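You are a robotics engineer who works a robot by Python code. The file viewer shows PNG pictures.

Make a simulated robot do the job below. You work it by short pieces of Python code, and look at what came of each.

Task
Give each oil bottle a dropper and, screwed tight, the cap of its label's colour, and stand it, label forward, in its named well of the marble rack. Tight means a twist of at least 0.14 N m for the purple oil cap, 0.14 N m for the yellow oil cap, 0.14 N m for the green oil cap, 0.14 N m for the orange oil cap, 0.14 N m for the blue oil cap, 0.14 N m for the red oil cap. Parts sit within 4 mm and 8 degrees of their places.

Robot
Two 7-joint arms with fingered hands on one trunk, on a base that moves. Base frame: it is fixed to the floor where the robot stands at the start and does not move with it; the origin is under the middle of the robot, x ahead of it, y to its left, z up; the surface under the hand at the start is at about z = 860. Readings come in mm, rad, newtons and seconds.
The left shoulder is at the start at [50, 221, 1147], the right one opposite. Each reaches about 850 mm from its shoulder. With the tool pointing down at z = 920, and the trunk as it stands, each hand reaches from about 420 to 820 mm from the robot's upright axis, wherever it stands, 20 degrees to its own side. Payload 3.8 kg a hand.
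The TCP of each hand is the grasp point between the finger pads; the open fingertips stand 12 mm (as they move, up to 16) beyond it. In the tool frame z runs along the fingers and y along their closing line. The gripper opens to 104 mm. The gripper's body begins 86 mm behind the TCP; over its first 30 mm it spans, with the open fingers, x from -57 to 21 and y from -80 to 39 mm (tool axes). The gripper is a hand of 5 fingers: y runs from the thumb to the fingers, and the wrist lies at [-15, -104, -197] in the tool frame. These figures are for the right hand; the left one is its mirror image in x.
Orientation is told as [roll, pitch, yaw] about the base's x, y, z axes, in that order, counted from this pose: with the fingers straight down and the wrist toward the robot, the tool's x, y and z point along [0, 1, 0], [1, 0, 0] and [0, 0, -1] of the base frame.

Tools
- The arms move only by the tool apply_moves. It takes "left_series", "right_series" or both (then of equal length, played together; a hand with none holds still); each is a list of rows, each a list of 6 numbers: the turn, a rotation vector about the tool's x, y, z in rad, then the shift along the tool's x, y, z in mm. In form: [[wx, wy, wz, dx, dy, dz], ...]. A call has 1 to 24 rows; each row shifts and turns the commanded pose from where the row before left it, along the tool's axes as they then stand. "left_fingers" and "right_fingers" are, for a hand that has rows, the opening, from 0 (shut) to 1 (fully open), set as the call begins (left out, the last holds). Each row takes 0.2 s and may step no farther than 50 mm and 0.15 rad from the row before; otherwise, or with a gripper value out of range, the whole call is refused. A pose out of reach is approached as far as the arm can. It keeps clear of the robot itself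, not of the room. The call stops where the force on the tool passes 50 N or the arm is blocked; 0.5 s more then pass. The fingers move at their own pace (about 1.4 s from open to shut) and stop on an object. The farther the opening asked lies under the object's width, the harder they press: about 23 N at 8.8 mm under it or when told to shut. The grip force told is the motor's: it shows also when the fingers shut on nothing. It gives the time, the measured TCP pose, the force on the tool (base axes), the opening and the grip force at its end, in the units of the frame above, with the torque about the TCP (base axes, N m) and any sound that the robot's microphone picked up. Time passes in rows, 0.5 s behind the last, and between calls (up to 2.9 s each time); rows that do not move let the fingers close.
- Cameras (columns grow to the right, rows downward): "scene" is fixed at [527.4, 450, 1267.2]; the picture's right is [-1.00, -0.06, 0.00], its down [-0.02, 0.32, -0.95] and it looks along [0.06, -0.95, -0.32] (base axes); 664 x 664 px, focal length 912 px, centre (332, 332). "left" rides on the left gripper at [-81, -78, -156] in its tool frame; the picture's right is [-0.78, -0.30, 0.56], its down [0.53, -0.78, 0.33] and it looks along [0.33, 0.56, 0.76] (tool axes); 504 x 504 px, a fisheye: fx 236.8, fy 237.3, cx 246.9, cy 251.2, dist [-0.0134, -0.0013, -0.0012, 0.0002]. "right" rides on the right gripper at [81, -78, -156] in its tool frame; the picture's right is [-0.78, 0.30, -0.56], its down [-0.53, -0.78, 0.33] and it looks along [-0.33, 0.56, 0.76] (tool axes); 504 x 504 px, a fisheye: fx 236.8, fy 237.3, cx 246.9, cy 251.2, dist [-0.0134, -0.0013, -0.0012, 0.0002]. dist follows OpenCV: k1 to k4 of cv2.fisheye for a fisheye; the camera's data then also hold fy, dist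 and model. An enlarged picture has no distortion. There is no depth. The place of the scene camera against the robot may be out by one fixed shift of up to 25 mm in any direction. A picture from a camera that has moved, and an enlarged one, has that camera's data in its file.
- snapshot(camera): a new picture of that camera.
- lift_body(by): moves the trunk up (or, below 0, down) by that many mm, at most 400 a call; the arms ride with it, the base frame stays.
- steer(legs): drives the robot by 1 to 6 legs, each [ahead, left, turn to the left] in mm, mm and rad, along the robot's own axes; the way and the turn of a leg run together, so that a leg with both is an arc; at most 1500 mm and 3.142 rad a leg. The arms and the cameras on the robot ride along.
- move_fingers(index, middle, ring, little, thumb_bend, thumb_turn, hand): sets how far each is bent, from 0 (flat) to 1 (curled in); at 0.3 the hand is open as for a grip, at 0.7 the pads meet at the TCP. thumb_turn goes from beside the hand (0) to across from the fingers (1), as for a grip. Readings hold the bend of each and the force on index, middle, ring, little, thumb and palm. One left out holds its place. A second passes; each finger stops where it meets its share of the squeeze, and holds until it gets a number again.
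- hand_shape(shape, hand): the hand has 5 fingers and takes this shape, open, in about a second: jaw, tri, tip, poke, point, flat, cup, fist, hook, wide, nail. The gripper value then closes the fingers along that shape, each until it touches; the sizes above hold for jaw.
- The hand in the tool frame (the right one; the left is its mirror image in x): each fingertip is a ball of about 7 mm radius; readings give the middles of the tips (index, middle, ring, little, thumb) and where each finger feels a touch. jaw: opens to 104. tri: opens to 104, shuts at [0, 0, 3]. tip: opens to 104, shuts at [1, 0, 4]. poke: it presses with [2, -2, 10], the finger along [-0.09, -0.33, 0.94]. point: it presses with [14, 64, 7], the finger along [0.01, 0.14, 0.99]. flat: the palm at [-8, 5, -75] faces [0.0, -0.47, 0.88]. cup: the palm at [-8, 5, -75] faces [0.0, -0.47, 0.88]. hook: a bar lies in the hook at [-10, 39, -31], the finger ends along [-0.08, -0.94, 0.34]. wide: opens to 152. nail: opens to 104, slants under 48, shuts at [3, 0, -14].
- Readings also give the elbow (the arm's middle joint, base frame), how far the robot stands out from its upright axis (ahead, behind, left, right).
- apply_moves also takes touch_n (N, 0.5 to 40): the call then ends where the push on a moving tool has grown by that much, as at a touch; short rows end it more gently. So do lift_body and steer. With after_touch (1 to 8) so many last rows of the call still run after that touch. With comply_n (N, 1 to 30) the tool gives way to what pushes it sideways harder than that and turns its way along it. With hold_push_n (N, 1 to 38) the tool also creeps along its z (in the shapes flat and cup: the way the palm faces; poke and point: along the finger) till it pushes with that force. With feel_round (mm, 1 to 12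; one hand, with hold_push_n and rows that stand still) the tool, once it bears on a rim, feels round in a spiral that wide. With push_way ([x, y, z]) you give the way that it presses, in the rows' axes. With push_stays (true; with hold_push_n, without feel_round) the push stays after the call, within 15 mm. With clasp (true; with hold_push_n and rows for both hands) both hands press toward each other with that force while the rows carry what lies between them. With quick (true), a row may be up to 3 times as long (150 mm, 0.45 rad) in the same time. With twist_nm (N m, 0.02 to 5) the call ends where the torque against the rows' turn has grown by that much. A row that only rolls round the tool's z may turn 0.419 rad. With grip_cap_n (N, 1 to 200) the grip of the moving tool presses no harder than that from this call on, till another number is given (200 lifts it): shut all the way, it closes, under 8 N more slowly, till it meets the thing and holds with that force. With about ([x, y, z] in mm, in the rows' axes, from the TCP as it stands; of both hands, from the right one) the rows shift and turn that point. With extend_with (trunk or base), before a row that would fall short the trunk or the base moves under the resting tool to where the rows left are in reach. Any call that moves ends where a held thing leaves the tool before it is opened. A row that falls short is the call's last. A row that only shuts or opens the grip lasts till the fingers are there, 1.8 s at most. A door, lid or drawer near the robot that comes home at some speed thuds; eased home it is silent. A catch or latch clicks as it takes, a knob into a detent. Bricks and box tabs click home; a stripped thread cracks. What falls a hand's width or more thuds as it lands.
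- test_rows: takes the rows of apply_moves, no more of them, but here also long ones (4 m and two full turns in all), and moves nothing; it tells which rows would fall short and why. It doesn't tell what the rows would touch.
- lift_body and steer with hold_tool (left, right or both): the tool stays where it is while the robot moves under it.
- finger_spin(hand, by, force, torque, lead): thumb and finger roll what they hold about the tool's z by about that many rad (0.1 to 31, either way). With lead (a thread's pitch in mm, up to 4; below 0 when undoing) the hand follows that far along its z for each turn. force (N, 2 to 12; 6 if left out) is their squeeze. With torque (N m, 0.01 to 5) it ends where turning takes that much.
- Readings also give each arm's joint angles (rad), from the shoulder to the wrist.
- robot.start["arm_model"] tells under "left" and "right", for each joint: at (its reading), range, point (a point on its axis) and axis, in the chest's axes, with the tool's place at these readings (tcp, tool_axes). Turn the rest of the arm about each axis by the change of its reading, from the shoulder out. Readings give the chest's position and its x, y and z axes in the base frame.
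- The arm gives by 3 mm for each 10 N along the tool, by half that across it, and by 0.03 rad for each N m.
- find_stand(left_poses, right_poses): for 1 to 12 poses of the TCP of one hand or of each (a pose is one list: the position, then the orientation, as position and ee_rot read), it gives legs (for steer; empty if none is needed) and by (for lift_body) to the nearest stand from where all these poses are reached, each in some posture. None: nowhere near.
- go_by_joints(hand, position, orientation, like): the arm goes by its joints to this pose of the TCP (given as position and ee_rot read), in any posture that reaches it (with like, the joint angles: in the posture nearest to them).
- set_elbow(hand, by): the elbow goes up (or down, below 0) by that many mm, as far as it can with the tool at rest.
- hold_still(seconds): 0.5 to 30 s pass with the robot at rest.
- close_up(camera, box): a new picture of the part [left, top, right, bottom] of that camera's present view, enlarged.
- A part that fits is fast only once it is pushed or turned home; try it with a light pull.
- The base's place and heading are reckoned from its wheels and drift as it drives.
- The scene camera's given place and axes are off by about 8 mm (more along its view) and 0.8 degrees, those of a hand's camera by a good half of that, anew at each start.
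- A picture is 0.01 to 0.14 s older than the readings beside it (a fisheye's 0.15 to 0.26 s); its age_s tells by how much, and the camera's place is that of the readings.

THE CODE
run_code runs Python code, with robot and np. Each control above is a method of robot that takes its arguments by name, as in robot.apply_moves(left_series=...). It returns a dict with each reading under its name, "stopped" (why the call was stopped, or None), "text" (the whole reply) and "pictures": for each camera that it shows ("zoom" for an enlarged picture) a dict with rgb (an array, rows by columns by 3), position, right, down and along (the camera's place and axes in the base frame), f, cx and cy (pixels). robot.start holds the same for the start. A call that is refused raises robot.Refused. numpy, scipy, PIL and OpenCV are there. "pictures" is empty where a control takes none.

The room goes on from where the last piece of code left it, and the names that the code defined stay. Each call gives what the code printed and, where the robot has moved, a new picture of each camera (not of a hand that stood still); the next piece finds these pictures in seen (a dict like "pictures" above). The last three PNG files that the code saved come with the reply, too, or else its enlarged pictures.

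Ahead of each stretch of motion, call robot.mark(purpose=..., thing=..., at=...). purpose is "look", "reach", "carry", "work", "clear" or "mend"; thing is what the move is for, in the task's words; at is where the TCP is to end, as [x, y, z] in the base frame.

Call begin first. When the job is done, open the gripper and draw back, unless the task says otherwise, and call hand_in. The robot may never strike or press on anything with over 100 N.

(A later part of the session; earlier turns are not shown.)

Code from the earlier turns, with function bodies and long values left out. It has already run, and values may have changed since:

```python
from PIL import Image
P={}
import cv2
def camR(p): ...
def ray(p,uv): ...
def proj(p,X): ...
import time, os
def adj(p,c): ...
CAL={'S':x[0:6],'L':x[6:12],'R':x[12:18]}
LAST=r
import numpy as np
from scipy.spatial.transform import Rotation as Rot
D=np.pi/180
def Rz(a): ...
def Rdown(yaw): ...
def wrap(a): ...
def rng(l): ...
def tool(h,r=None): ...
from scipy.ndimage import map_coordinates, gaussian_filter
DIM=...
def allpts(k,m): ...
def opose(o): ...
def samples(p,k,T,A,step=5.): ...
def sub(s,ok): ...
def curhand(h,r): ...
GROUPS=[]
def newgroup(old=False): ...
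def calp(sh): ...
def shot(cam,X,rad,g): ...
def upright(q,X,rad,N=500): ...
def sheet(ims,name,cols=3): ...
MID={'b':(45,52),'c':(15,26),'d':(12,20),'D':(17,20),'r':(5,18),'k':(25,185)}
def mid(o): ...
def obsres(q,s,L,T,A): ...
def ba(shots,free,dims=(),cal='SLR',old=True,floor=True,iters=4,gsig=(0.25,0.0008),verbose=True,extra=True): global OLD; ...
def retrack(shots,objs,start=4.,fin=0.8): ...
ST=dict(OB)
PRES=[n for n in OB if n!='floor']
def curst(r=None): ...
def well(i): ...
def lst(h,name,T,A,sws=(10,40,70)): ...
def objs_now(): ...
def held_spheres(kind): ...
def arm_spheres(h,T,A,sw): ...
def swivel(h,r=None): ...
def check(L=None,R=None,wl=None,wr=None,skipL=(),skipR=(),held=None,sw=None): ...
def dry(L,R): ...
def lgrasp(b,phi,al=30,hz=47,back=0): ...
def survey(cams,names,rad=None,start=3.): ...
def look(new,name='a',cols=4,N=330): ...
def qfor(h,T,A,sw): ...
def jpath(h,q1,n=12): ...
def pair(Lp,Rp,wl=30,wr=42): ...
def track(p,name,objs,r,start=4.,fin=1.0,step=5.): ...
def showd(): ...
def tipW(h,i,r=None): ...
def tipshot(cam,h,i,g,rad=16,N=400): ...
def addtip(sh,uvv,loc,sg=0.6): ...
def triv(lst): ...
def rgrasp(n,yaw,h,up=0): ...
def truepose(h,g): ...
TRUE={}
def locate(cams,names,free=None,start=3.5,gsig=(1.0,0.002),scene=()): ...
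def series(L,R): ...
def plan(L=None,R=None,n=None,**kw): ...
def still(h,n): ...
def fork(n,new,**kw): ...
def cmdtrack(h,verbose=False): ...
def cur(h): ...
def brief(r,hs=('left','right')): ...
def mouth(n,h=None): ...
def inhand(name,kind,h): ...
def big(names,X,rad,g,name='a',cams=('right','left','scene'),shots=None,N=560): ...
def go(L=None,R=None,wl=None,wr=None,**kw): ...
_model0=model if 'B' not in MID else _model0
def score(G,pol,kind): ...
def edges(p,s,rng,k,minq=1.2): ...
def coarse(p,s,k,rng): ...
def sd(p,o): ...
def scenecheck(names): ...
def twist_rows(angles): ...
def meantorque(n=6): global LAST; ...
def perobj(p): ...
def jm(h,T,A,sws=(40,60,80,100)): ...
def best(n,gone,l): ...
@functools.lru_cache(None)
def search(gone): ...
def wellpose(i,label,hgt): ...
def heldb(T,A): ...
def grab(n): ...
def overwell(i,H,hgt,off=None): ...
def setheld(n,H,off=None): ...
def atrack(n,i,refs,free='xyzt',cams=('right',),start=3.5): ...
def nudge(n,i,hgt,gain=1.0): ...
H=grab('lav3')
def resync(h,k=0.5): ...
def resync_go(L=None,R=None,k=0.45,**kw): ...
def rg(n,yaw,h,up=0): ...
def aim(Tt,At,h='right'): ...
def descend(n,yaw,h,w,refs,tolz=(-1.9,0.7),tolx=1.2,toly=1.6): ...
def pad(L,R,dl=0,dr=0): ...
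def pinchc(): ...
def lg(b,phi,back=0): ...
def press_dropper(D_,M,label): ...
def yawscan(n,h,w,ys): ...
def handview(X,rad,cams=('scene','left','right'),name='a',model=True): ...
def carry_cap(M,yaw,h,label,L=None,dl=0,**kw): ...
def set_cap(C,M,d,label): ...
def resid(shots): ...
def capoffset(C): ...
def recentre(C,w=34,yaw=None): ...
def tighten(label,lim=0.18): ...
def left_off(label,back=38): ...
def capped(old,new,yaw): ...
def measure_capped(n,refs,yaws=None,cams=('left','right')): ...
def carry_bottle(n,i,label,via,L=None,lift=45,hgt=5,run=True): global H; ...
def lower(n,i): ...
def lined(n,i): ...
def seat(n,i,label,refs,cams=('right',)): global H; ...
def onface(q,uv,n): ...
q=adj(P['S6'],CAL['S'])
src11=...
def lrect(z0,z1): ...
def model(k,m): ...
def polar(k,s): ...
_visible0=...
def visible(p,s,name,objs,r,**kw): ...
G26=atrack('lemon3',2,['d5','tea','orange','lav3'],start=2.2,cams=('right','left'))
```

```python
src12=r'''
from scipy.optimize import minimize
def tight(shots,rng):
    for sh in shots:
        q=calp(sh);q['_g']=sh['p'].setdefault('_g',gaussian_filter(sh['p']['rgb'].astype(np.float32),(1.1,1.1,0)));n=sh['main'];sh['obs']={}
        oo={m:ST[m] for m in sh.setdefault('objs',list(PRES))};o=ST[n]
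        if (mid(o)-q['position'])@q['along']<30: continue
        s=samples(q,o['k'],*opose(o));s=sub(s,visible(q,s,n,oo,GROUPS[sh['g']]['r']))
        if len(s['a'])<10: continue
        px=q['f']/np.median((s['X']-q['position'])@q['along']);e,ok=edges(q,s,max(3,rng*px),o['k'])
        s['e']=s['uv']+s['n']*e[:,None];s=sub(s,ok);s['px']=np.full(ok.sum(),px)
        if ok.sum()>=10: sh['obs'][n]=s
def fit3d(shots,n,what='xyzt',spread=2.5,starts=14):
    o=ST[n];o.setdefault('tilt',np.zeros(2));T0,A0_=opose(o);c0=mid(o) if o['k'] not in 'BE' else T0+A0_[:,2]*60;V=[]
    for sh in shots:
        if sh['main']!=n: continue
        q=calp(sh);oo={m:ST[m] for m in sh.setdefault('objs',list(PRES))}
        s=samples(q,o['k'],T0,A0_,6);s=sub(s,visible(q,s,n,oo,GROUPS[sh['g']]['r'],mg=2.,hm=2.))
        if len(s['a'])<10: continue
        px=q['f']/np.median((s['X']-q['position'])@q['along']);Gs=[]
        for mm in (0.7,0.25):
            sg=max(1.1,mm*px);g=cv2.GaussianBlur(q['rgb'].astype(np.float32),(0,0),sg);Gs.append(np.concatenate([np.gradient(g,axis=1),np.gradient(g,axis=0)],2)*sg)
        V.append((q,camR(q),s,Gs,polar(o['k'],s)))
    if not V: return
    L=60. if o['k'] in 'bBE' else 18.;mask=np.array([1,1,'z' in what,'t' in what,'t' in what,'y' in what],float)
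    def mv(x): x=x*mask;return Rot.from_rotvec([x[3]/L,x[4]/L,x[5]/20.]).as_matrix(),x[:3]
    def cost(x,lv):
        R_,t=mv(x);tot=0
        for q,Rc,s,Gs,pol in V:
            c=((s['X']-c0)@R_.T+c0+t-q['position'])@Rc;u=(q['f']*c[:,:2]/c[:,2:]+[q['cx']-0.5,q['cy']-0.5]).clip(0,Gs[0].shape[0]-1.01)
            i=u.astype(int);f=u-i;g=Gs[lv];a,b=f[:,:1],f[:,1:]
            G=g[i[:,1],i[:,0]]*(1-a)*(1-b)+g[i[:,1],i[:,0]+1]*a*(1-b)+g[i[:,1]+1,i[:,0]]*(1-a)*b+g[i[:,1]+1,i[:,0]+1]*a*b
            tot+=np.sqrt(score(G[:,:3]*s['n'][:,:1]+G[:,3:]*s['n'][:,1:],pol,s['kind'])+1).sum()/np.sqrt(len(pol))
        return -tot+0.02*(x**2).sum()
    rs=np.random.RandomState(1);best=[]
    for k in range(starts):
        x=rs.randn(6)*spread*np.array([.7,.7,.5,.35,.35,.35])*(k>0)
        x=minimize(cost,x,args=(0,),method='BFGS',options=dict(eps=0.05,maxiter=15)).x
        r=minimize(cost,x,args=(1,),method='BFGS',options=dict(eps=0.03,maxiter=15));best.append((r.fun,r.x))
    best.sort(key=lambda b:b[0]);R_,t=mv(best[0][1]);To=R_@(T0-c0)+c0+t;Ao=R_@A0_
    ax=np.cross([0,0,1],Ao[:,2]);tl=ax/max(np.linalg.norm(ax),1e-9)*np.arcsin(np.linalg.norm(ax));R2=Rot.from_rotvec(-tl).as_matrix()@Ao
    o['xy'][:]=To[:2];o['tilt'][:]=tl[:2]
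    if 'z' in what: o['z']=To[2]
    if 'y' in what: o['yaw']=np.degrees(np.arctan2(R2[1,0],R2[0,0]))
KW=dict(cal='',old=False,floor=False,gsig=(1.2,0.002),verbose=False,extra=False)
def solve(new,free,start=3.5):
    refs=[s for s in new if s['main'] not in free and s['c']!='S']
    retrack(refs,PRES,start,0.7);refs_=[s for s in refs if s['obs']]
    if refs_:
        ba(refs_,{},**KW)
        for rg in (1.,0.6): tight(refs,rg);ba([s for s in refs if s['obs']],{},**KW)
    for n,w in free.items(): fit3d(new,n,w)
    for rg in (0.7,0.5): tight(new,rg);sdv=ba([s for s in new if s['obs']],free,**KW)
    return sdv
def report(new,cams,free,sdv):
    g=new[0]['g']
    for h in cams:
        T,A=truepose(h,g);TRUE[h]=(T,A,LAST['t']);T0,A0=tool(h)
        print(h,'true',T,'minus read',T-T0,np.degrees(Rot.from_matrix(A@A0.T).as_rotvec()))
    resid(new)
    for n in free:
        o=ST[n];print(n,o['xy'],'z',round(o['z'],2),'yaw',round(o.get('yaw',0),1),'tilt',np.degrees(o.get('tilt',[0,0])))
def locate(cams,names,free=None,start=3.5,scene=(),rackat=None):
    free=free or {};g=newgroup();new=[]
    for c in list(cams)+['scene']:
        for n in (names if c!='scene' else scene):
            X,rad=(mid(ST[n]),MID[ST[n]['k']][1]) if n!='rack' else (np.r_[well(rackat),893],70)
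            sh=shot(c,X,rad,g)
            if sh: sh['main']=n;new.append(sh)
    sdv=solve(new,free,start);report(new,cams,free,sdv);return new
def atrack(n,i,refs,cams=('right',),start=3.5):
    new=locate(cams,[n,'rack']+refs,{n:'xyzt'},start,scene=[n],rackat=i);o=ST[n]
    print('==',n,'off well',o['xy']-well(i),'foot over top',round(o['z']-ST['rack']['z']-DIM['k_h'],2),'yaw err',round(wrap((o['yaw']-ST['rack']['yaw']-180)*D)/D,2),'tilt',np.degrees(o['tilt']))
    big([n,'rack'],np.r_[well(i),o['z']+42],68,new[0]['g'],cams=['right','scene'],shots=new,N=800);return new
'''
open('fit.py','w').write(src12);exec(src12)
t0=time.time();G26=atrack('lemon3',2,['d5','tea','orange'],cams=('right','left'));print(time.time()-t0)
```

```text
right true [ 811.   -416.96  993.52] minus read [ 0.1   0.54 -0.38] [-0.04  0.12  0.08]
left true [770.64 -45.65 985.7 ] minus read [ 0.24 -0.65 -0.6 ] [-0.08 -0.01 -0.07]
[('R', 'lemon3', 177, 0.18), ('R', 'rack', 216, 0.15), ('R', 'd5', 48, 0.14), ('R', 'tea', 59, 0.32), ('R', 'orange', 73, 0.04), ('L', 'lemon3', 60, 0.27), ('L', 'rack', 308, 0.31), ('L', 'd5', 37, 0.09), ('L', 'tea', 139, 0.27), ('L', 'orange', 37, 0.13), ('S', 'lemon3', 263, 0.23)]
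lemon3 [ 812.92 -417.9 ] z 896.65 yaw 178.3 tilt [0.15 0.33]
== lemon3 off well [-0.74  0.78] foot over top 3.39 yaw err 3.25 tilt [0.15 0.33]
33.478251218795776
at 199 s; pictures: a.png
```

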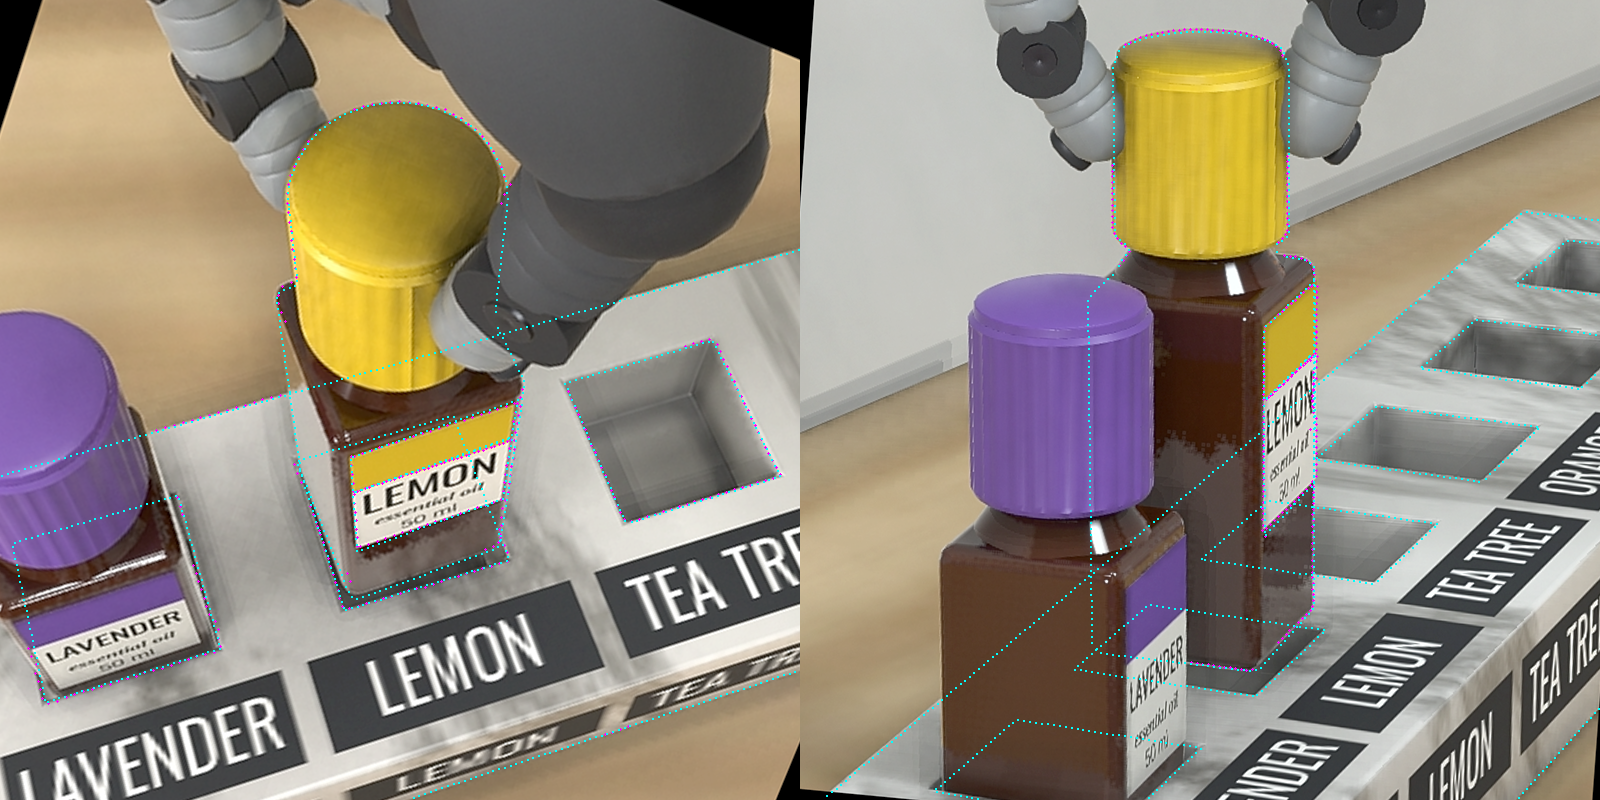

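```python
def ortho(sh,z,xy,yaw,half=26,N=620):
    q=calp(sh);u=(np.arange(N)+0.5-N/2)*2*half/N;U,V=np.meshgrid(u,u);Rm=Rz(yaw*D)
    X=np.c_[-V.ravel(),-U.ravel(),np.zeros(N*N)]@Rm.T+[*xy,z];uv=(proj(q,X)-0.5).reshape(N,N,2).astype(np.float32)
    im=cv2.remap(q['rgb'],uv[...,0],uv[...,1],cv2.INTER_CUBIC);im=(255*(im/255.)**0.8).astype(np.uint8)
    for a in (15.4,):
        k=a*N/2/half
        for t in np.arange(-k,k,8):
            for p in[(t,k),(t,-k),(k,t),(-k,t)]: cv2.circle(im,(int(N/2+p[0]),int(N/2+p[1])),1,(0,255,255),-1)
    return im
def orthoview(shots,n,i,name='a'):
    sh=[s for s in shots if s['c']=='R' and s['main']==n][0];z=ST[n]['z']
    sheet([ortho(sh,z+h,well(i),ST['rack']['yaw']) for h in(61.1,24.4,0.8)],name)
orthoview(G26,'lemon3',2)
```

```text
at 199 s; pictures: a.png
```

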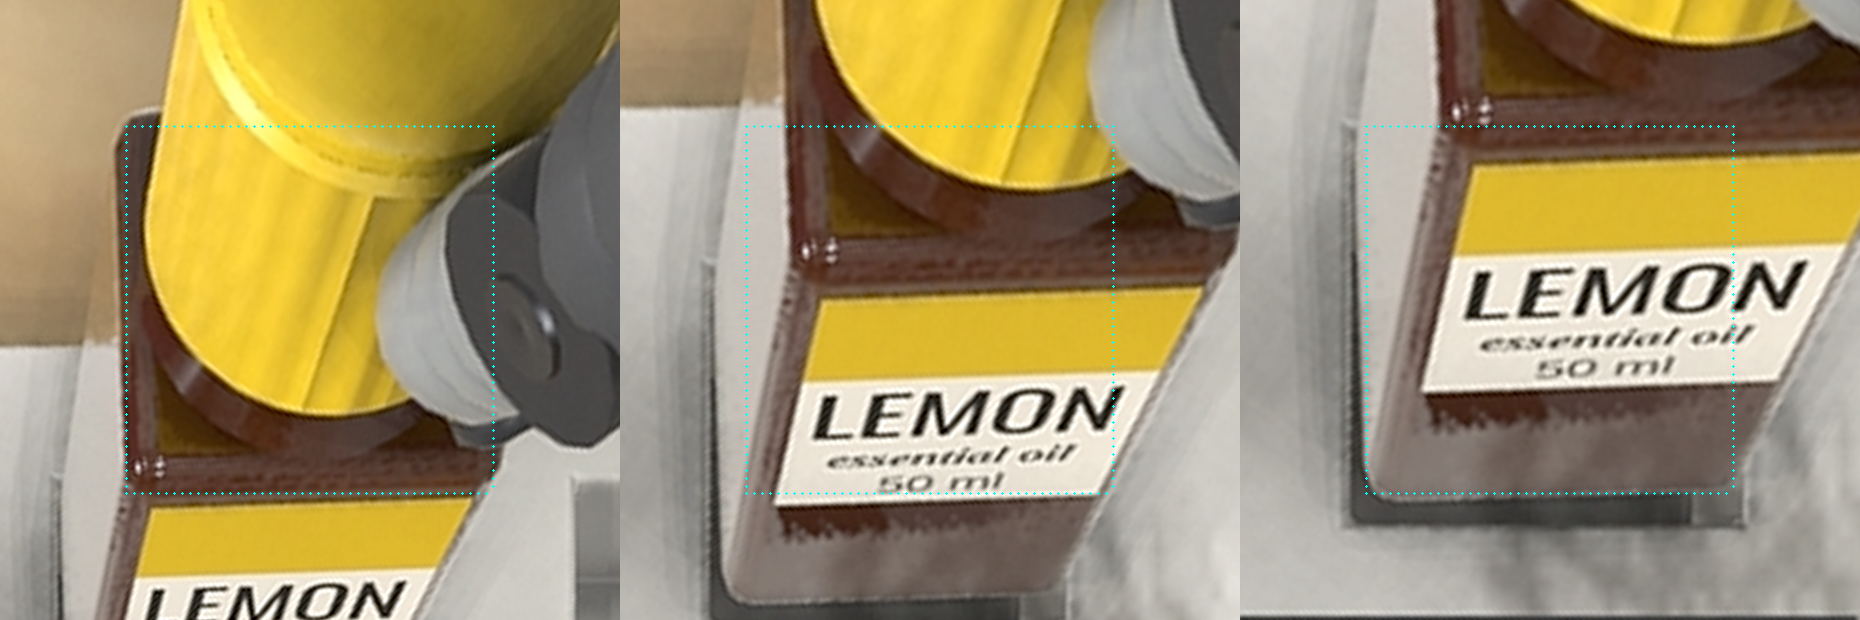

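```python
src11=src11.replace('13.8','13.5').replace('15.55','15.5');exec(src11)
def lower(n,i,dxy=None,dyaw=None):
    T0,A0_=cur('right');o=ST[n]
    dxy=np.r_[(well(i)-o['xy'])*0.8 if dxy is None else dxy,0];dyaw=-wrap((o['yaw']-ST['rack']['yaw']-180)*D)/D if dyaw is None else dyaw
    A1=Rz(dyaw*D)@A0_;h0=o['z']-ST['rack']['z']-DIM['k_h'];z0=tool('right')[0][2]
    zs=[0.3,0.5*h0,h0+0.5,h0+3]+[h0+z for z in (7,12,16,19.5,22,24,26,27.5)]
    R=[(T0+dxy+[0,0,-z],A1) for z in zs];r=go(None,R,touch_n=4);d=z0-tool('right')[0][2]-h0;print('depth in well',d);return d
ST['lemon3']['yaw']-=1.1;H=grab('lemon3');off=TRUE['right'][0]-tool('right')[0]
robot.mark(purpose='carry',thing='lemon oil bottle into its well',at=(cur('right')[0]-[0,0,26]).round().tolist())
lower('lemon3',2,dxy=np.array([0.5,-0.1]),dyaw=-2.1);setheld('lemon3',H,off);G27=atrack('lemon3',2,['d5','tea','orange'])
```

```text
t 201.9 stopped: stopped in row 12 (right hand): the force on the tool changed by as much as was asked; the commanded pose now lies on the row's line, as far along as the tool got
  right [812.4, -417.2, 966.2] rpy [ 0.9 -0.2 19.8] F [0.0, -0.3, 0.7] M [-0.01, -0.01, 0.0] w 20.5 grip 22.6 [22.4, 0.0, 0.0, 0.1, 22.4, 0.0]
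     q [1.473, 0.648, -1.056, 1.089, 1.29, -1.148, -0.08] elbow [401.6, -526.0, 1102.7] tips [[0.3, 18.5, 4.1], [-0.6, -17.5, 3.4]]
  > right_touch: [[0.0, 14.4, 3.7], -, -, -, [-1.6, -14.1, 4.0]]
  > stopped in row 12 (right hand): the force on the tool changed by as much as was asked; the commanded pose now lies on the row's line, as far along as the tool got
    right read-aim [0.35 1.99 0.36] aim [ 812.05 -419.19  965.84]
depth in well 24.30592410430645
right true [ 813.98 -416.85  965.3 ] minus read [ 1.58  0.35 -0.9 ] [ 0.03 -0.08  0.08]
[('R', 'lemon3', 164, 0.14), ('R', 'rack', 243, 0.14), ('R', 'd5', 53, 0.08), ('R', 'tea', 81, 0.26), ('R', 'orange', 81, 0.04), ('S', 'lemon3', 196, 0.13)]
lemon3 [ 812.79 -418.42] z 870.47 yaw 175.1 tilt [-0.32  0.16]
== lemon3 off well [-0.88  0.26] foot over top -22.78 yaw err 0.03 tilt [-0.32  0.16]
at 202 s; pictures: scene, right, a.png
```

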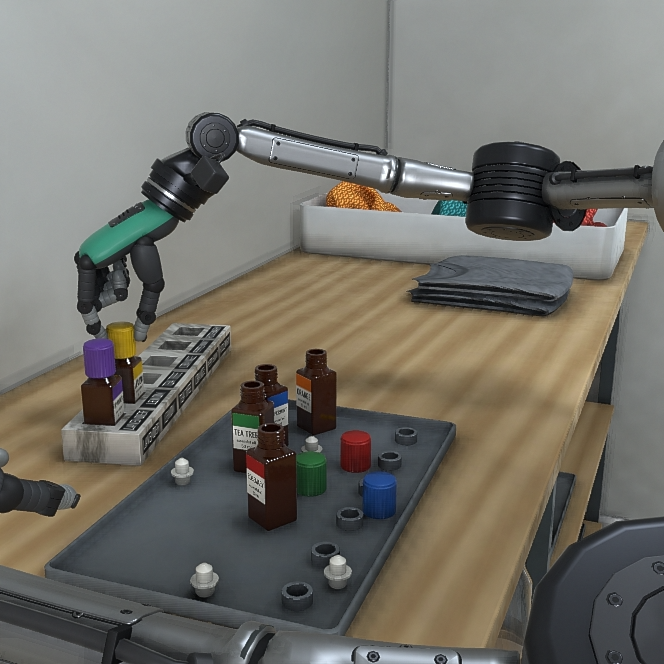

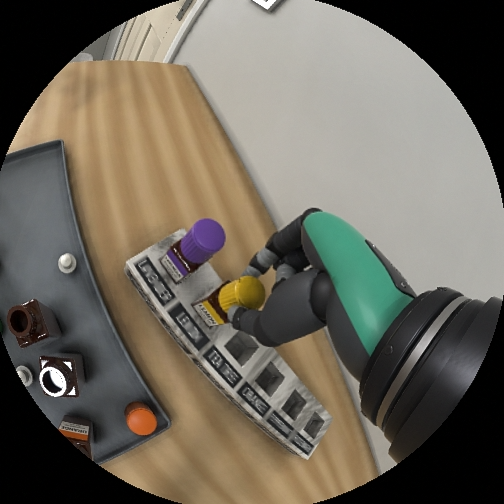

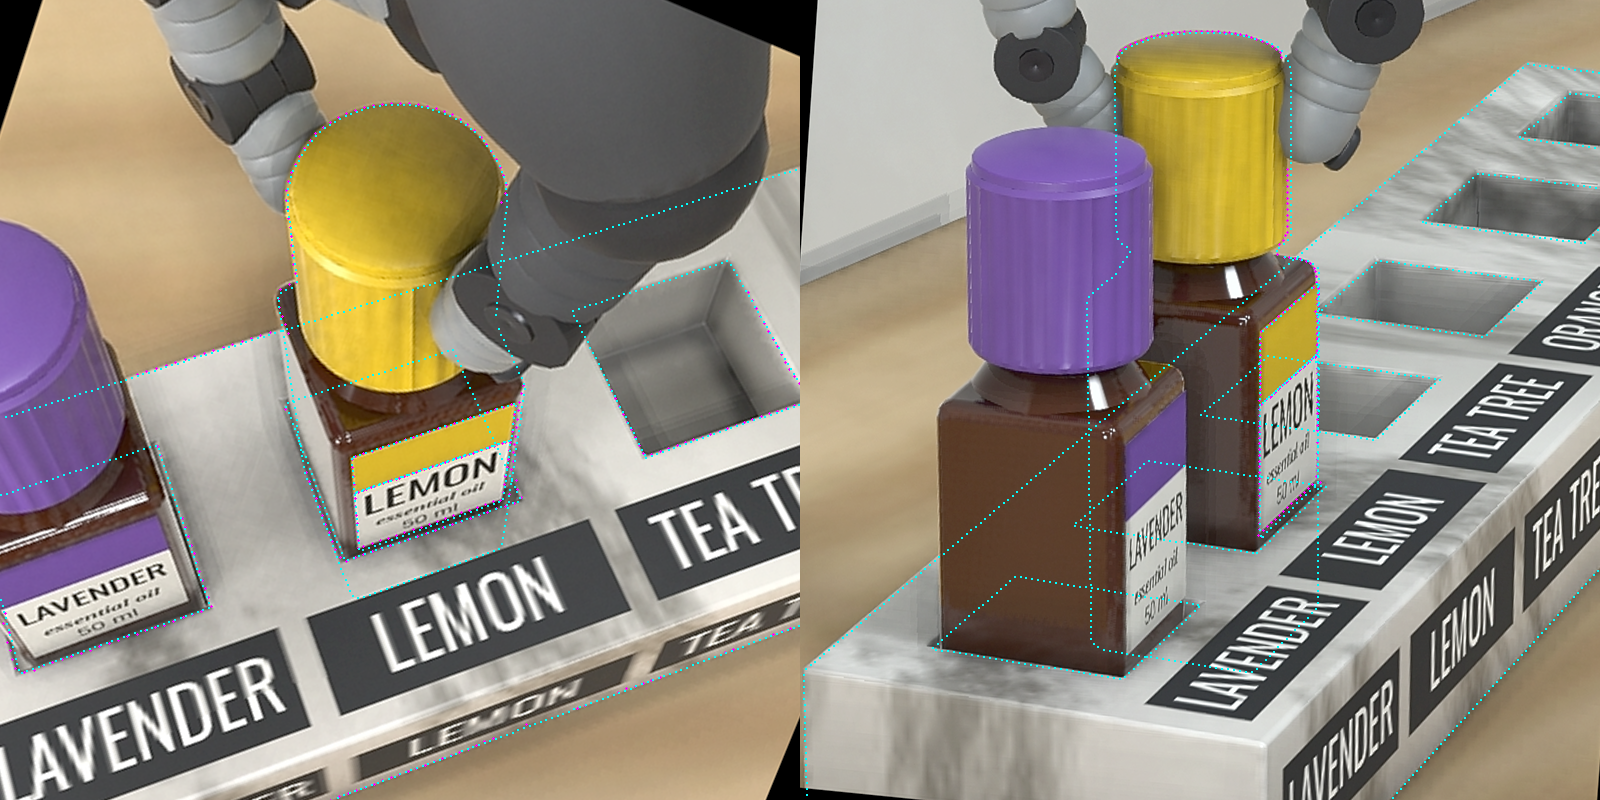

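```python
resync('right',0.7);OFF=np.array([0.6,0.2,-0.4])
def hover(n,yaw,h,label,up=14,rise=32,wait=2,w=38,via=None,L=None,run=True,vmax=36):
    T0,A0_=cur('right');Tt,At=rg(n,yaw,h,up=up);z=max(T0[2]+rise,985)
    _,R=plan(R=[(np.r_[T0[:2],z],A0_)]+(via or [])+[(np.r_[Tt[:2],z],At),(Tt,At)],blend=22,vmax=vmax);R=still('right',wait)+R
    if L: L,R=pad(L,R)
    print(len(R));check(L,R,wr=w,skipR=['floor'],skipL=['floor'])
    if run and dry(L,R):
        robot.mark(purpose='reach',thing=label,at=rgrasp(n,yaw,h)[0].round().tolist());resync_go(L,R,wr=w,k=0.6);return True
yawscan('d3',19,38,range(10,90,10))
if hover('d3',45,19,'dropper for the rosemary oil bottle (after letting go of the lemon oil bottle)'):
    G28=locate(['right'],['d3','d4','rose','d5','green','blue']);print(rgrasp('d3',45,19,14)[0]);look(G28,'a',6,280)
```

```text
d3 [(10, 50, 'd4', 24, 58, 0.73), (20, 51, 'd4', 26, 55, 0.77), (30, 50, 'rose', 29, 54, 0.81), (40, 46, 'rose', 33, 54, 0.83), (50, 44, 'rose', 37, 53, 0.83), (60, 43, 'rose', 41, 51, 0.83), (70, 45, 'rose', 46, 50, 0.8), (80, 47, 'rose', 50, 48, 0.77)]
18
right sw 66 clear [(4, 'lemon3'), (4, 'lemon3'), (4, 'lemon3'), (15, 'lemon3'), (14, 'lav3'), (19, 'lav3'), (49, 'lav3'), (66, 'lav3'), (69, 'tea'), (67, 'rose'), (56, 'rose'), (59, 'rose'), (74, 'rose'), (77, 'rose'), (45, 'd3'), (24, 'd3'), (15, 'd3'), (13, 'd3')] 
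   joint margin [0.87, 0.87, 0.85, 0.82, 0.79, 0.77, 0.75, 0.74, 0.72, 0.7, 0.68, 0.67, 0.66, 0.68, 0.74, 0.77, 0.78, 0.78]
hand-hand [312, 312, 316, 314, 280, 246, 213, 181, 151, 124, 102, 88, 69, 52, 47, 51, 53, 54]
['every row is in reach']
t 206.8 stopped: None
  right [666.2, -110.5, 904.6] rpy [ 0.4 -0.1 45.2] F [0.2, 0.0, 0.8] M [0.0, -0.02, 0.01] w 39.0 grip 0.1 [0.1, 0.0, 0.0, 0.0, 0.1, 0.0]
     q [1.347, 0.414, -1.262, 1.651, 1.063, -1.124, 0.312] elbow [425.4, -465.3, 1054.3] tips [[0.3, 26.0, 3.8], [-0.1, -28.0, 3.1]]
    right read-aim [-1.72 -1.13  2.53] aim [ 667.92 -109.37  902.07]
right true [ 665.76 -110.76  905.13] minus read [-0.44 -0.26  0.53] [0.07 0.06 0.1 ]
[('R', 'd3', 74, 0.05), ('R', 'd4', 80, 0.03), ('R', 'rose', 124, 0.21), ('R', 'd5', 42, 0.08), ('R', 'green', 110, 0.07), ('R', 'blue', 91, 0.08)]
[ 668.52 -109.17  901.67]
at 207 s; pictures: scene, right, a.png
```

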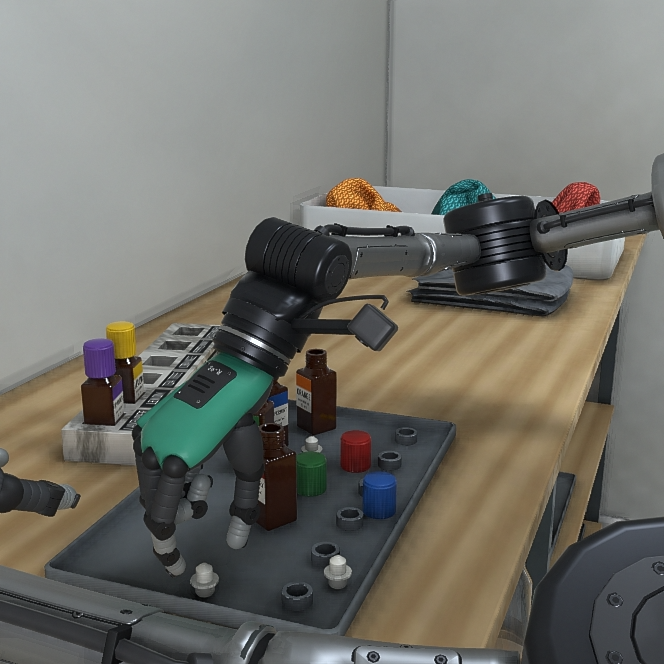

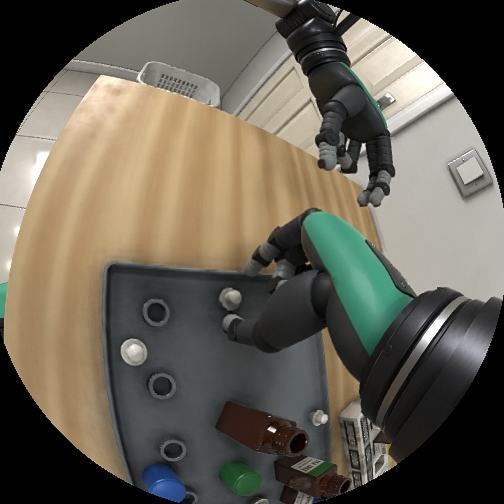

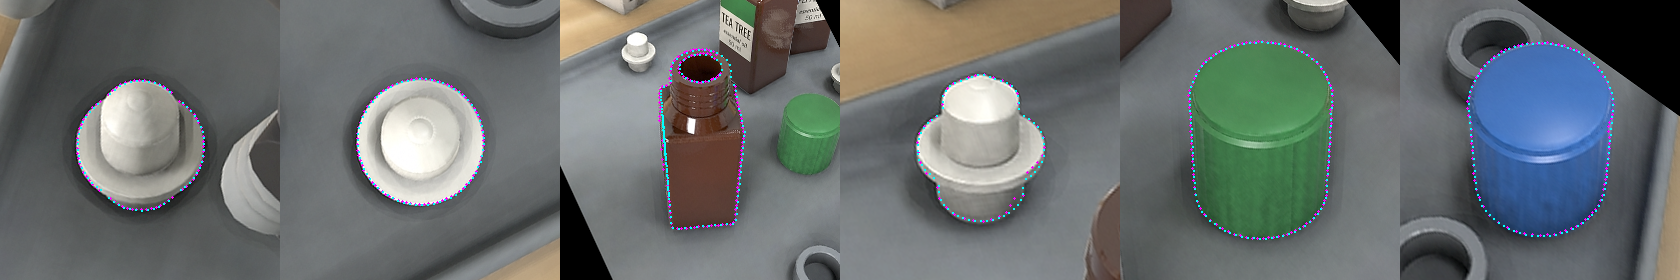

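```python
PIN=np.array([-0.5,0.3,3.6])
ok=descend('d3',45,18.9,26,['d4','rose','green','blue'])
if ok: r=go(None,still('right',4),wr=0,grip_cap_n=10)
X=mid(ST['d3'])+[0,0,6];big(['d3'],X,28,newgroup())
```

```text
t 208.7 stopped: None
  right [669.9, -107.2, 885.7] rpy [-0.2  0.1 44.7] F [0.1, -1.1, 1.4] M [0.0, 0.03, 0.01] w 25.0 grip 0.1 [1.5, 0.0, 0.0, 0.1, 0.0, 0.0]
     q [1.325, 0.4, -1.281, 1.63, 1.019, -1.098, 0.321] elbow [421.8, -460.9, 1047.7] tips [[0.0, 18.7, 3.1], [-0.1, -21.5, 3.1]]
  > right_touch: [[2.7, 22.7, 10.3], -, -, -, -]
    right read-aim [-0.03  0.83 -0.33] aim [ 669.93 -108.03  886.03]
right true [ 669.59 -107.16  885.59] minus read [-0.31  0.04 -0.11] [-0.03  0.01  0.05]
[('R', 'd3', 65, 0.06), ('R', 'd4', 89, 0.02), ('R', 'rose', 77, 0.24), ('R', 'green', 128, 0.09)]
error base [ 0.79  1.59 -1.98] tool [0.56 1.68 1.98]
at 209 s; pictures: scene, right, a.png
```

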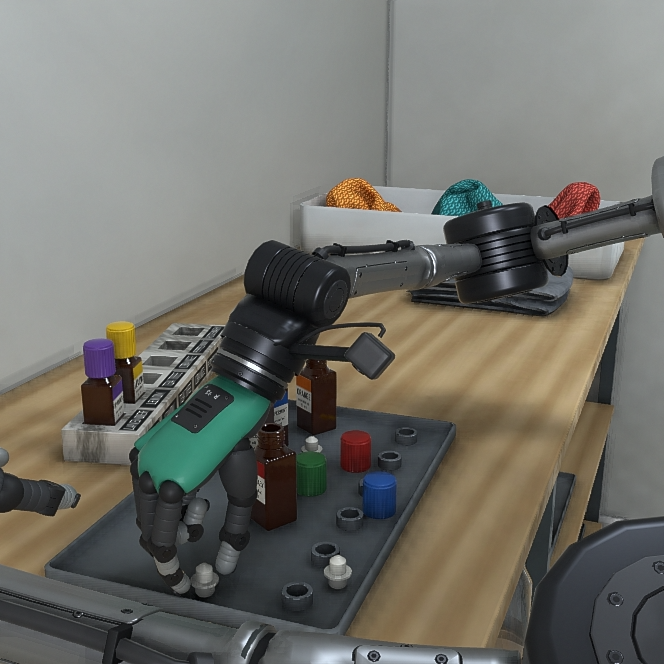

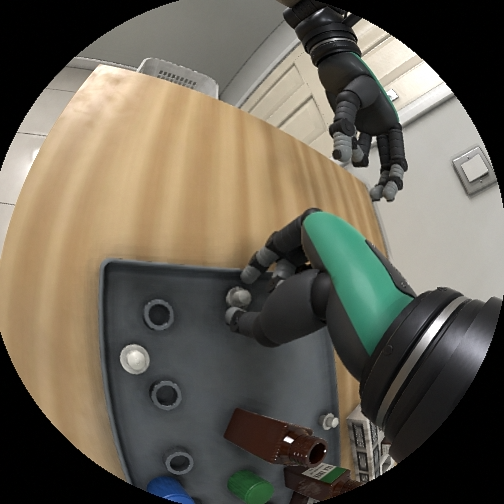

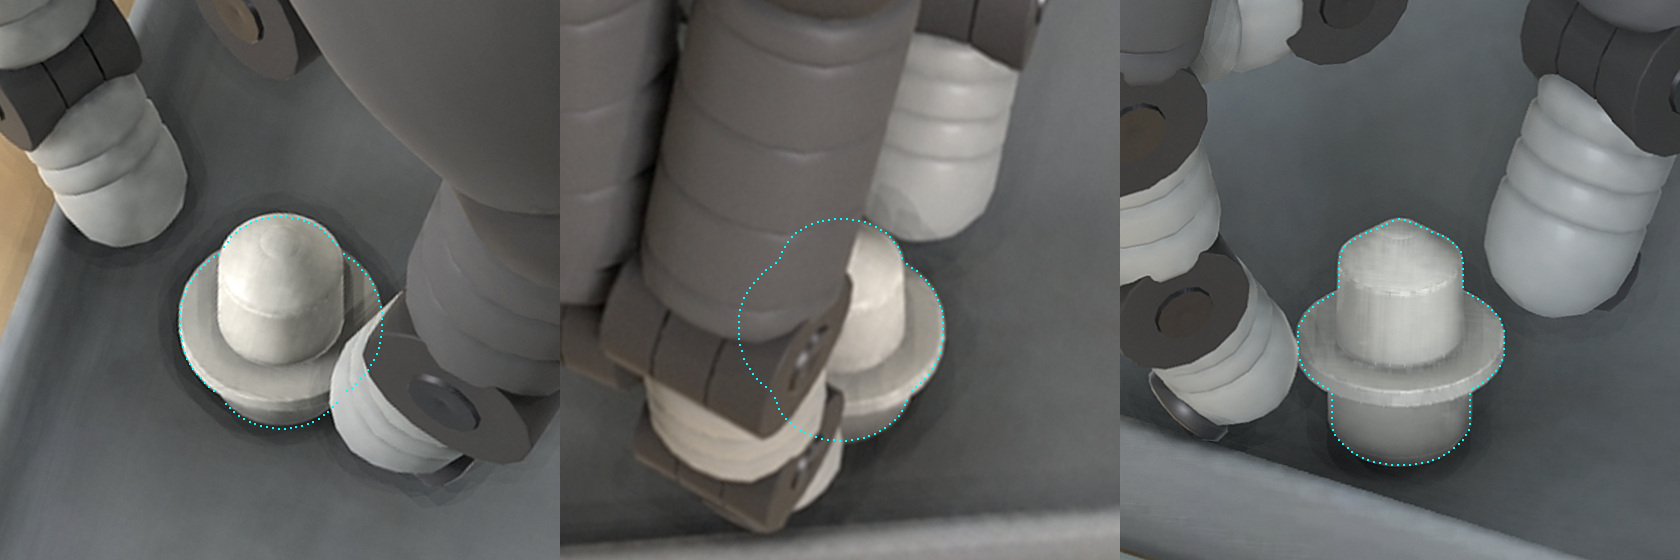

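```python
def aim(Tt,At,h='right',k=0.5):
    T,A=TRUE[h][:2];Tc,Ac=cur(h);return Tt-k*(T-Tc)-(1-k)*OFF,At
Tt,At=rgrasp('d3',45,18.9);_,R=plan(R=[aim(Tt,At,k=0.8)],n=2)
r=go(None,R);G29=locate(['right'],['d3','d4','rose','green']);e=TRUE['right'][0]-Tt;print(e,e@At)
if -1.8<e[2]<0.9 and abs((e@At)[0])<1.2:
    r=go(None,still('right',4),wr=0,grip_cap_n=10)
big(['d3'],X,28,newgroup())
```

```text
t 209.6 stopped: None
  right [669.4, -107.3, 887.6] rpy [-0.2  0.1 44.7] F [-0.4, -0.3, 0.6] M [0.0, 0.01, -0.03] w 24.7 grip 0.0 [0.3, 0.0, 0.0, 0.0, 0.0, 0.1]
     q [1.326, 0.405, -1.278, 1.637, 1.023, -1.103, 0.321] elbow [422.4, -463.4, 1048.5] tips [[0.0, 21.1, 3.9], [-0.1, -21.5, 3.1]]
  > right_touch: [[3.3, 23.9, 11.7], -, -, -, -]
    right read-aim [ 0.46  1.98 -0.33] aim [ 668.94 -109.28  887.93]
right true [ 670.08 -108.09  886.23] minus read [ 0.68 -0.79 -1.37] [ 0.01  0.   -0.04]
[('R', 'd3', 67, 0.04), ('R', 'd4', 89, 0.02), ('R', 'rose', 75, 0.25), ('R', 'green', 128, 0.09)]
[ 1.28  0.65 -1.34] [-0.44  1.36  1.34]
t 211.4 stopped: None
  right [669.2, -107.1, 887.9] rpy [-0.2  0.1 44.7] F [1.1, 0.3, 1.4] M [0.04, 0.03, 0.01] w 2.7 grip 4.1 [6.5, 0.0, 0.0, 0.0, 5.6, 0.0]
     q [1.326, 0.405, -1.278, 1.637, 1.023, -1.103, 0.321] elbow [422.4, -463.4, 1048.5] tips [[1.6, 9.4, 5.6], [0.4, -12.6, 2.5]]
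  > left_mean force: [0.09, 0.11, -0.1]
  > right_mean force: [-0.03, 0.07, 0.4]
  > right_touch: [[-0.6, 5.4, 4.6], -, -, -, [-1.1, -7.4, 4.1]]
    right read-aim [ 0.26  2.18 -0.03] aim [ 668.94 -109.28  887.93]
at 211 s; pictures: scene, right, a.png
```

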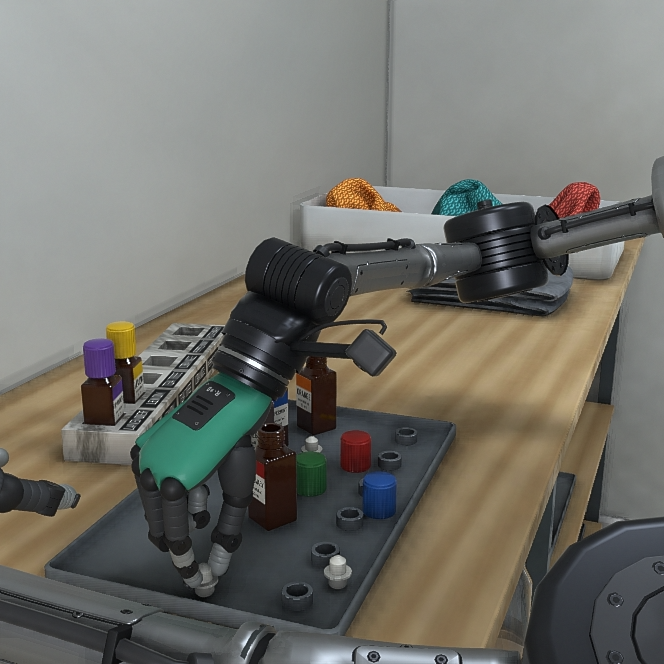

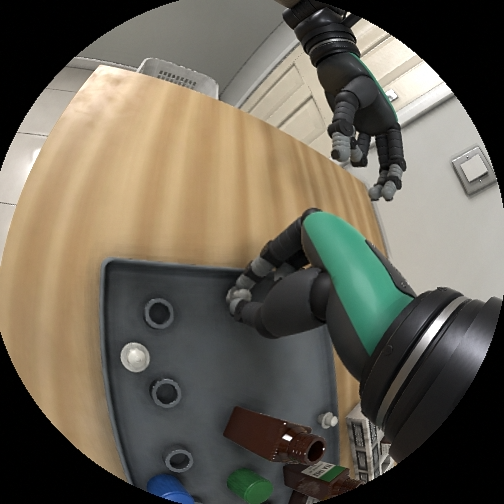

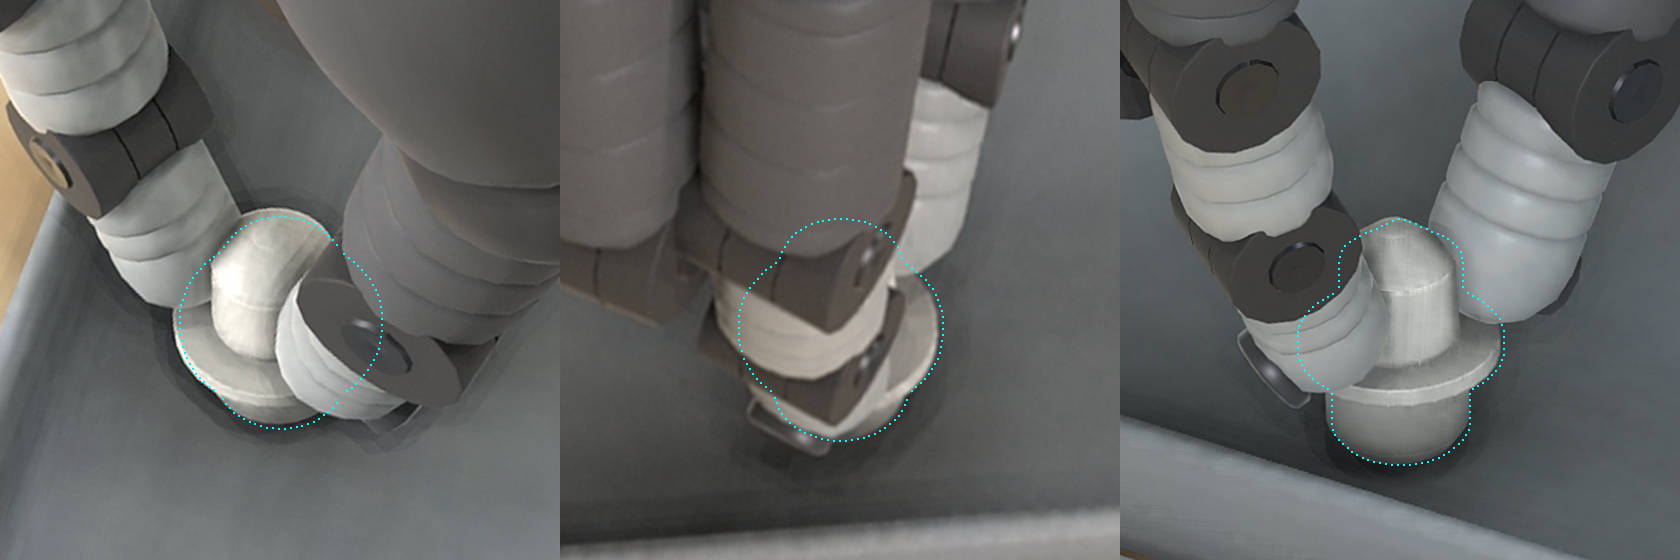

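```python
def carry_dropper(b,phi,yaw,dl=4,lvia=(),left=True,wl=50,rvia=()):
    M=mouth(b);T0,A0_=cur('right');A1=Rdown(yaw);Th=M+[0,0,6+19]-A1@pinchc()-OFF
    _,R=plan(R=[(np.r_[T0[:2],Th[2]+12],A0_)]+list(rvia)+[(Th+[0,0,12],A1),(Th,A1)],blend=20,vmax=30);L=None
    if left: L,_=plan(L=list(lvia)+[lg(b,phi,55),lg(b,phi)],vmax=30);L,R=pad(L,R,dl=dl)
    print(len(R));check(L,R,wl=wl,held='d',skipR=['floor'],skipL=['floor']);return L,R,dry(L,R)
PRES.remove('d3');resync('right',0.5);OFFL=np.array([0.6,-0.3,0.])
L,R,ok=carry_dropper('rose',-139,65,dl=3)
```

```text
14
left sw 64 clear [(177, 'r1'), (177, 'r1'), (177, 'r1'), (170, 'r1'), (155, 'r1'), (134, 'r1'), (114, 'r1'), (93, 'rose'), (64, 'rose'), (37, 'rose'), (13, 'rose'), (9, 'rose'), (9, 'rose'), (9, 'rose')] 
   joint margin [0.59, 0.59, 0.59, 0.59, 0.6, 0.61, 0.62, 0.63, 0.64, 0.65, 0.68, 0.7, 0.71, 0.71]
right sw 74 clear [(44, 'r1'), (53, 'r1'), (69, 'rose'), (80, 'rose'), (80, 'rose'), (61, 'rose'), (42, 'rose'), (23, 'rose'), (18, 'rose'), (11, 'rose'), (8, 'rose'), (8, 'rose'), (8, 'rose'), (8, 'rose')] 
   joint margin [0.81, 0.81, 0.8, 0.78, 0.76, 0.77, 0.77, 0.74, 0.73, 0.72, 0.72, 0.72, 0.72, 0.72]
hand-hand [53, 53, 54, 50, 57, 61, 65, 68, 64, 50, 38, 39, 42, 42]
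['every row is in reach']
at 211 s; pictures: scene
```

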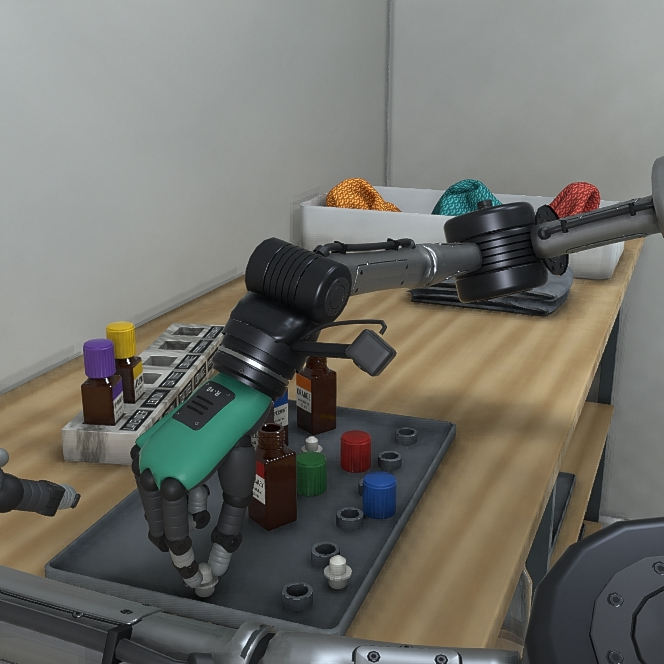

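```python
def left_close(b,phi,label,refs):
    new=locate(['left'],[b]+refs);Tg,Ag=lgrasp(b,phi,27,46);e=(TRUE['left'][0]-Tg)@Ag;print('left error in tool',e)
    if abs(e[1])>1.6 or np.abs(e).max()>4: return False
    robot.mark(purpose='reach',thing=f'take hold of the {label} oil bottle',at=cur('left')[0].round().tolist())
    go(still('left',3),None,wl=21);return True
def dropper_view(D_,b1,refs,scene=True):
    new=locate(['left','right'],[D_,b1]+refs,free={D_:'xzt',b1:'xyt'},scene=[D_,b1] if scene else []);M=mouth(b1)
    print('== stem-mouth',opose(ST[D_])[0]-M);big([D_,b1],M,36,new[0]['g'],shots=new);return M
robot.mark(purpose='carry',thing='dropper to the rosemary oil bottle, while the left hand reaches for the bottle',at=R[-1][0].round().tolist())
r=resync_go(L,R,wl=50);inhand('D3','d',19)
if left_close('rose',-139,'rosemary',['green','blue','tea','d4','red']):
    fork('rose','rose1',tilt=np.zeros(2));M=dropper_view('D3','rose1',['green','blue','tea','d4','red','d5'])
```

```text
t 214.7 stopped: None
  left [632.0, -218.1, 911.5] rpy [-63.    0.1 -48.7] F [0.5, -0.9, -0.4] M [0.02, 0.04, 0.01] w 49.3 grip 0.1 [0.0, 0.1, 0.1, 0.0, 0.0, 0.1]
     q [1.117, 0.511, -1.107, 1.306, 2.173, -1.005, -0.058] elbow [444.2, 184.8, 1007.6] tips [[-8.5, 30.8, 4.5], [9.5, 32.2, 4.7], [0.0, -32.8, 3.4]]
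  right [630.4, -218.3, 979.8] rpy [ 0.1  0.  65.2] F [0.0, 0.0, -0.3] M [0.01, 0.0, 0.01] w 2.8 grip 4.8 [5.2, 0.0, 0.0, 0.1, 4.7, 0.1]
     q [1.347, 0.714, -1.035, 1.794, 1.511, -1.279, -0.246] elbow [379.3, -541.0, 1071.7] tips [[1.6, 9.4, 5.6], [0.0, -11.9, 3.2]]
  > right_touch: [[0.2, 6.2, 5.6], -, -, -, [-0.9, -7.4, 4.0]]
    left read-aim [-1.43 -0.27 -0.93] aim [ 633.43 -217.83  912.43]
    right read-aim [-0.98  0.66  0.56] aim [ 631.38 -218.96  979.24]
left true [ 634.68 -217.1   912.14] minus read [2.68 1.   0.64] [ 0.01 -0.29 -0.08]
[('L', 'rose', 187, 0.31), ('L', 'green', 50, 0.04), ('L', 'blue', 118, 0.07), ('L', 'tea', 164, 0.13), ('L', 'd4', 57, 0.08), ('L', 'red', 105, 0.06)]
left error in tool [ 0.79 -0.34 -0.9 ]
t 216.4 stopped: None
  left [632.2, -217.8, 911.5] rpy [-63.    0.1 -48.7] F [0.1, -0.2, -0.4] M [0.01, -0.02, -0.01] w 27.2 grip 16.6 [7.7, 8.2, 0.0, 0.1, 16.1, 0.0]
     q [1.117, 0.511, -1.107, 1.306, 2.173, -1.005, -0.058] elbow [444.2, 184.8, 1007.6] tips [[-9.1, 19.9, 4.6], [8.7, 21.2, 3.9], [0.0, -20.7, 1.4]]
  > left_mean force: [-0.09, -0.07, 0.04]
  > left_touch: [[-9.3, 16.2, 4.3], [8.7, 16.0, 3.8], -, -, [0.7, -16.3, 3.0]]
  > right_mean force: [-0.02, 0.11, -0.01]
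  > right_touch: [[0.6, 6.2, 5.0], -, -, -, [-0.5, -7.1, 4.3]]
    left read-aim [-0.59  0.15 -0.51] aim [ 632.79 -217.95  912.01]
left true [ 634.48 -217.04  912.18] minus read [2.28 0.76 0.68] [-0.03 -0.18 -0.06]
right true [ 632.14 -218.4   978.76] minus read [ 1.84 -0.2  -1.24] [-0.01  0.09 -0.03]
[('L', 'D3', 36, 0.06), ('L', 'rose1', 170, 0.25), ('L', 'green', 40, 0.04), ('L', 'blue', 118, 0.1), ('L', 'tea', 185, 0.25), ('L', 'd4', 58, 0.1), ('L', 'red', 105, 0.06), ('R', 'D3', 35, 0.05), ('R', 'rose1', 104, 0.38), ('R', 'green', 95, 0.06), ('R', 'blue', 87, 0.18), ('R', 'tea', 164, 0.2), ('R', 'd4', 46, 0.09), ('R', 'red', 80, 0.06), ('R', 'd5', 37, 0.07), ('S', 'D3', 51, 0.09), ('S', 'rose1', 174, 0.08)]
D3 [ 633.32 -220.83] z 956.46 yaw 0 tilt [-3.67  0.51]
rose1 [ 631.48 -218.93] z 865.07 yaw 39.7 tilt [-0.49  0.05]
== stem-mouth [ 1.77 -2.63  6.22]
at 216 s; pictures: scene, right, left, a.png
```

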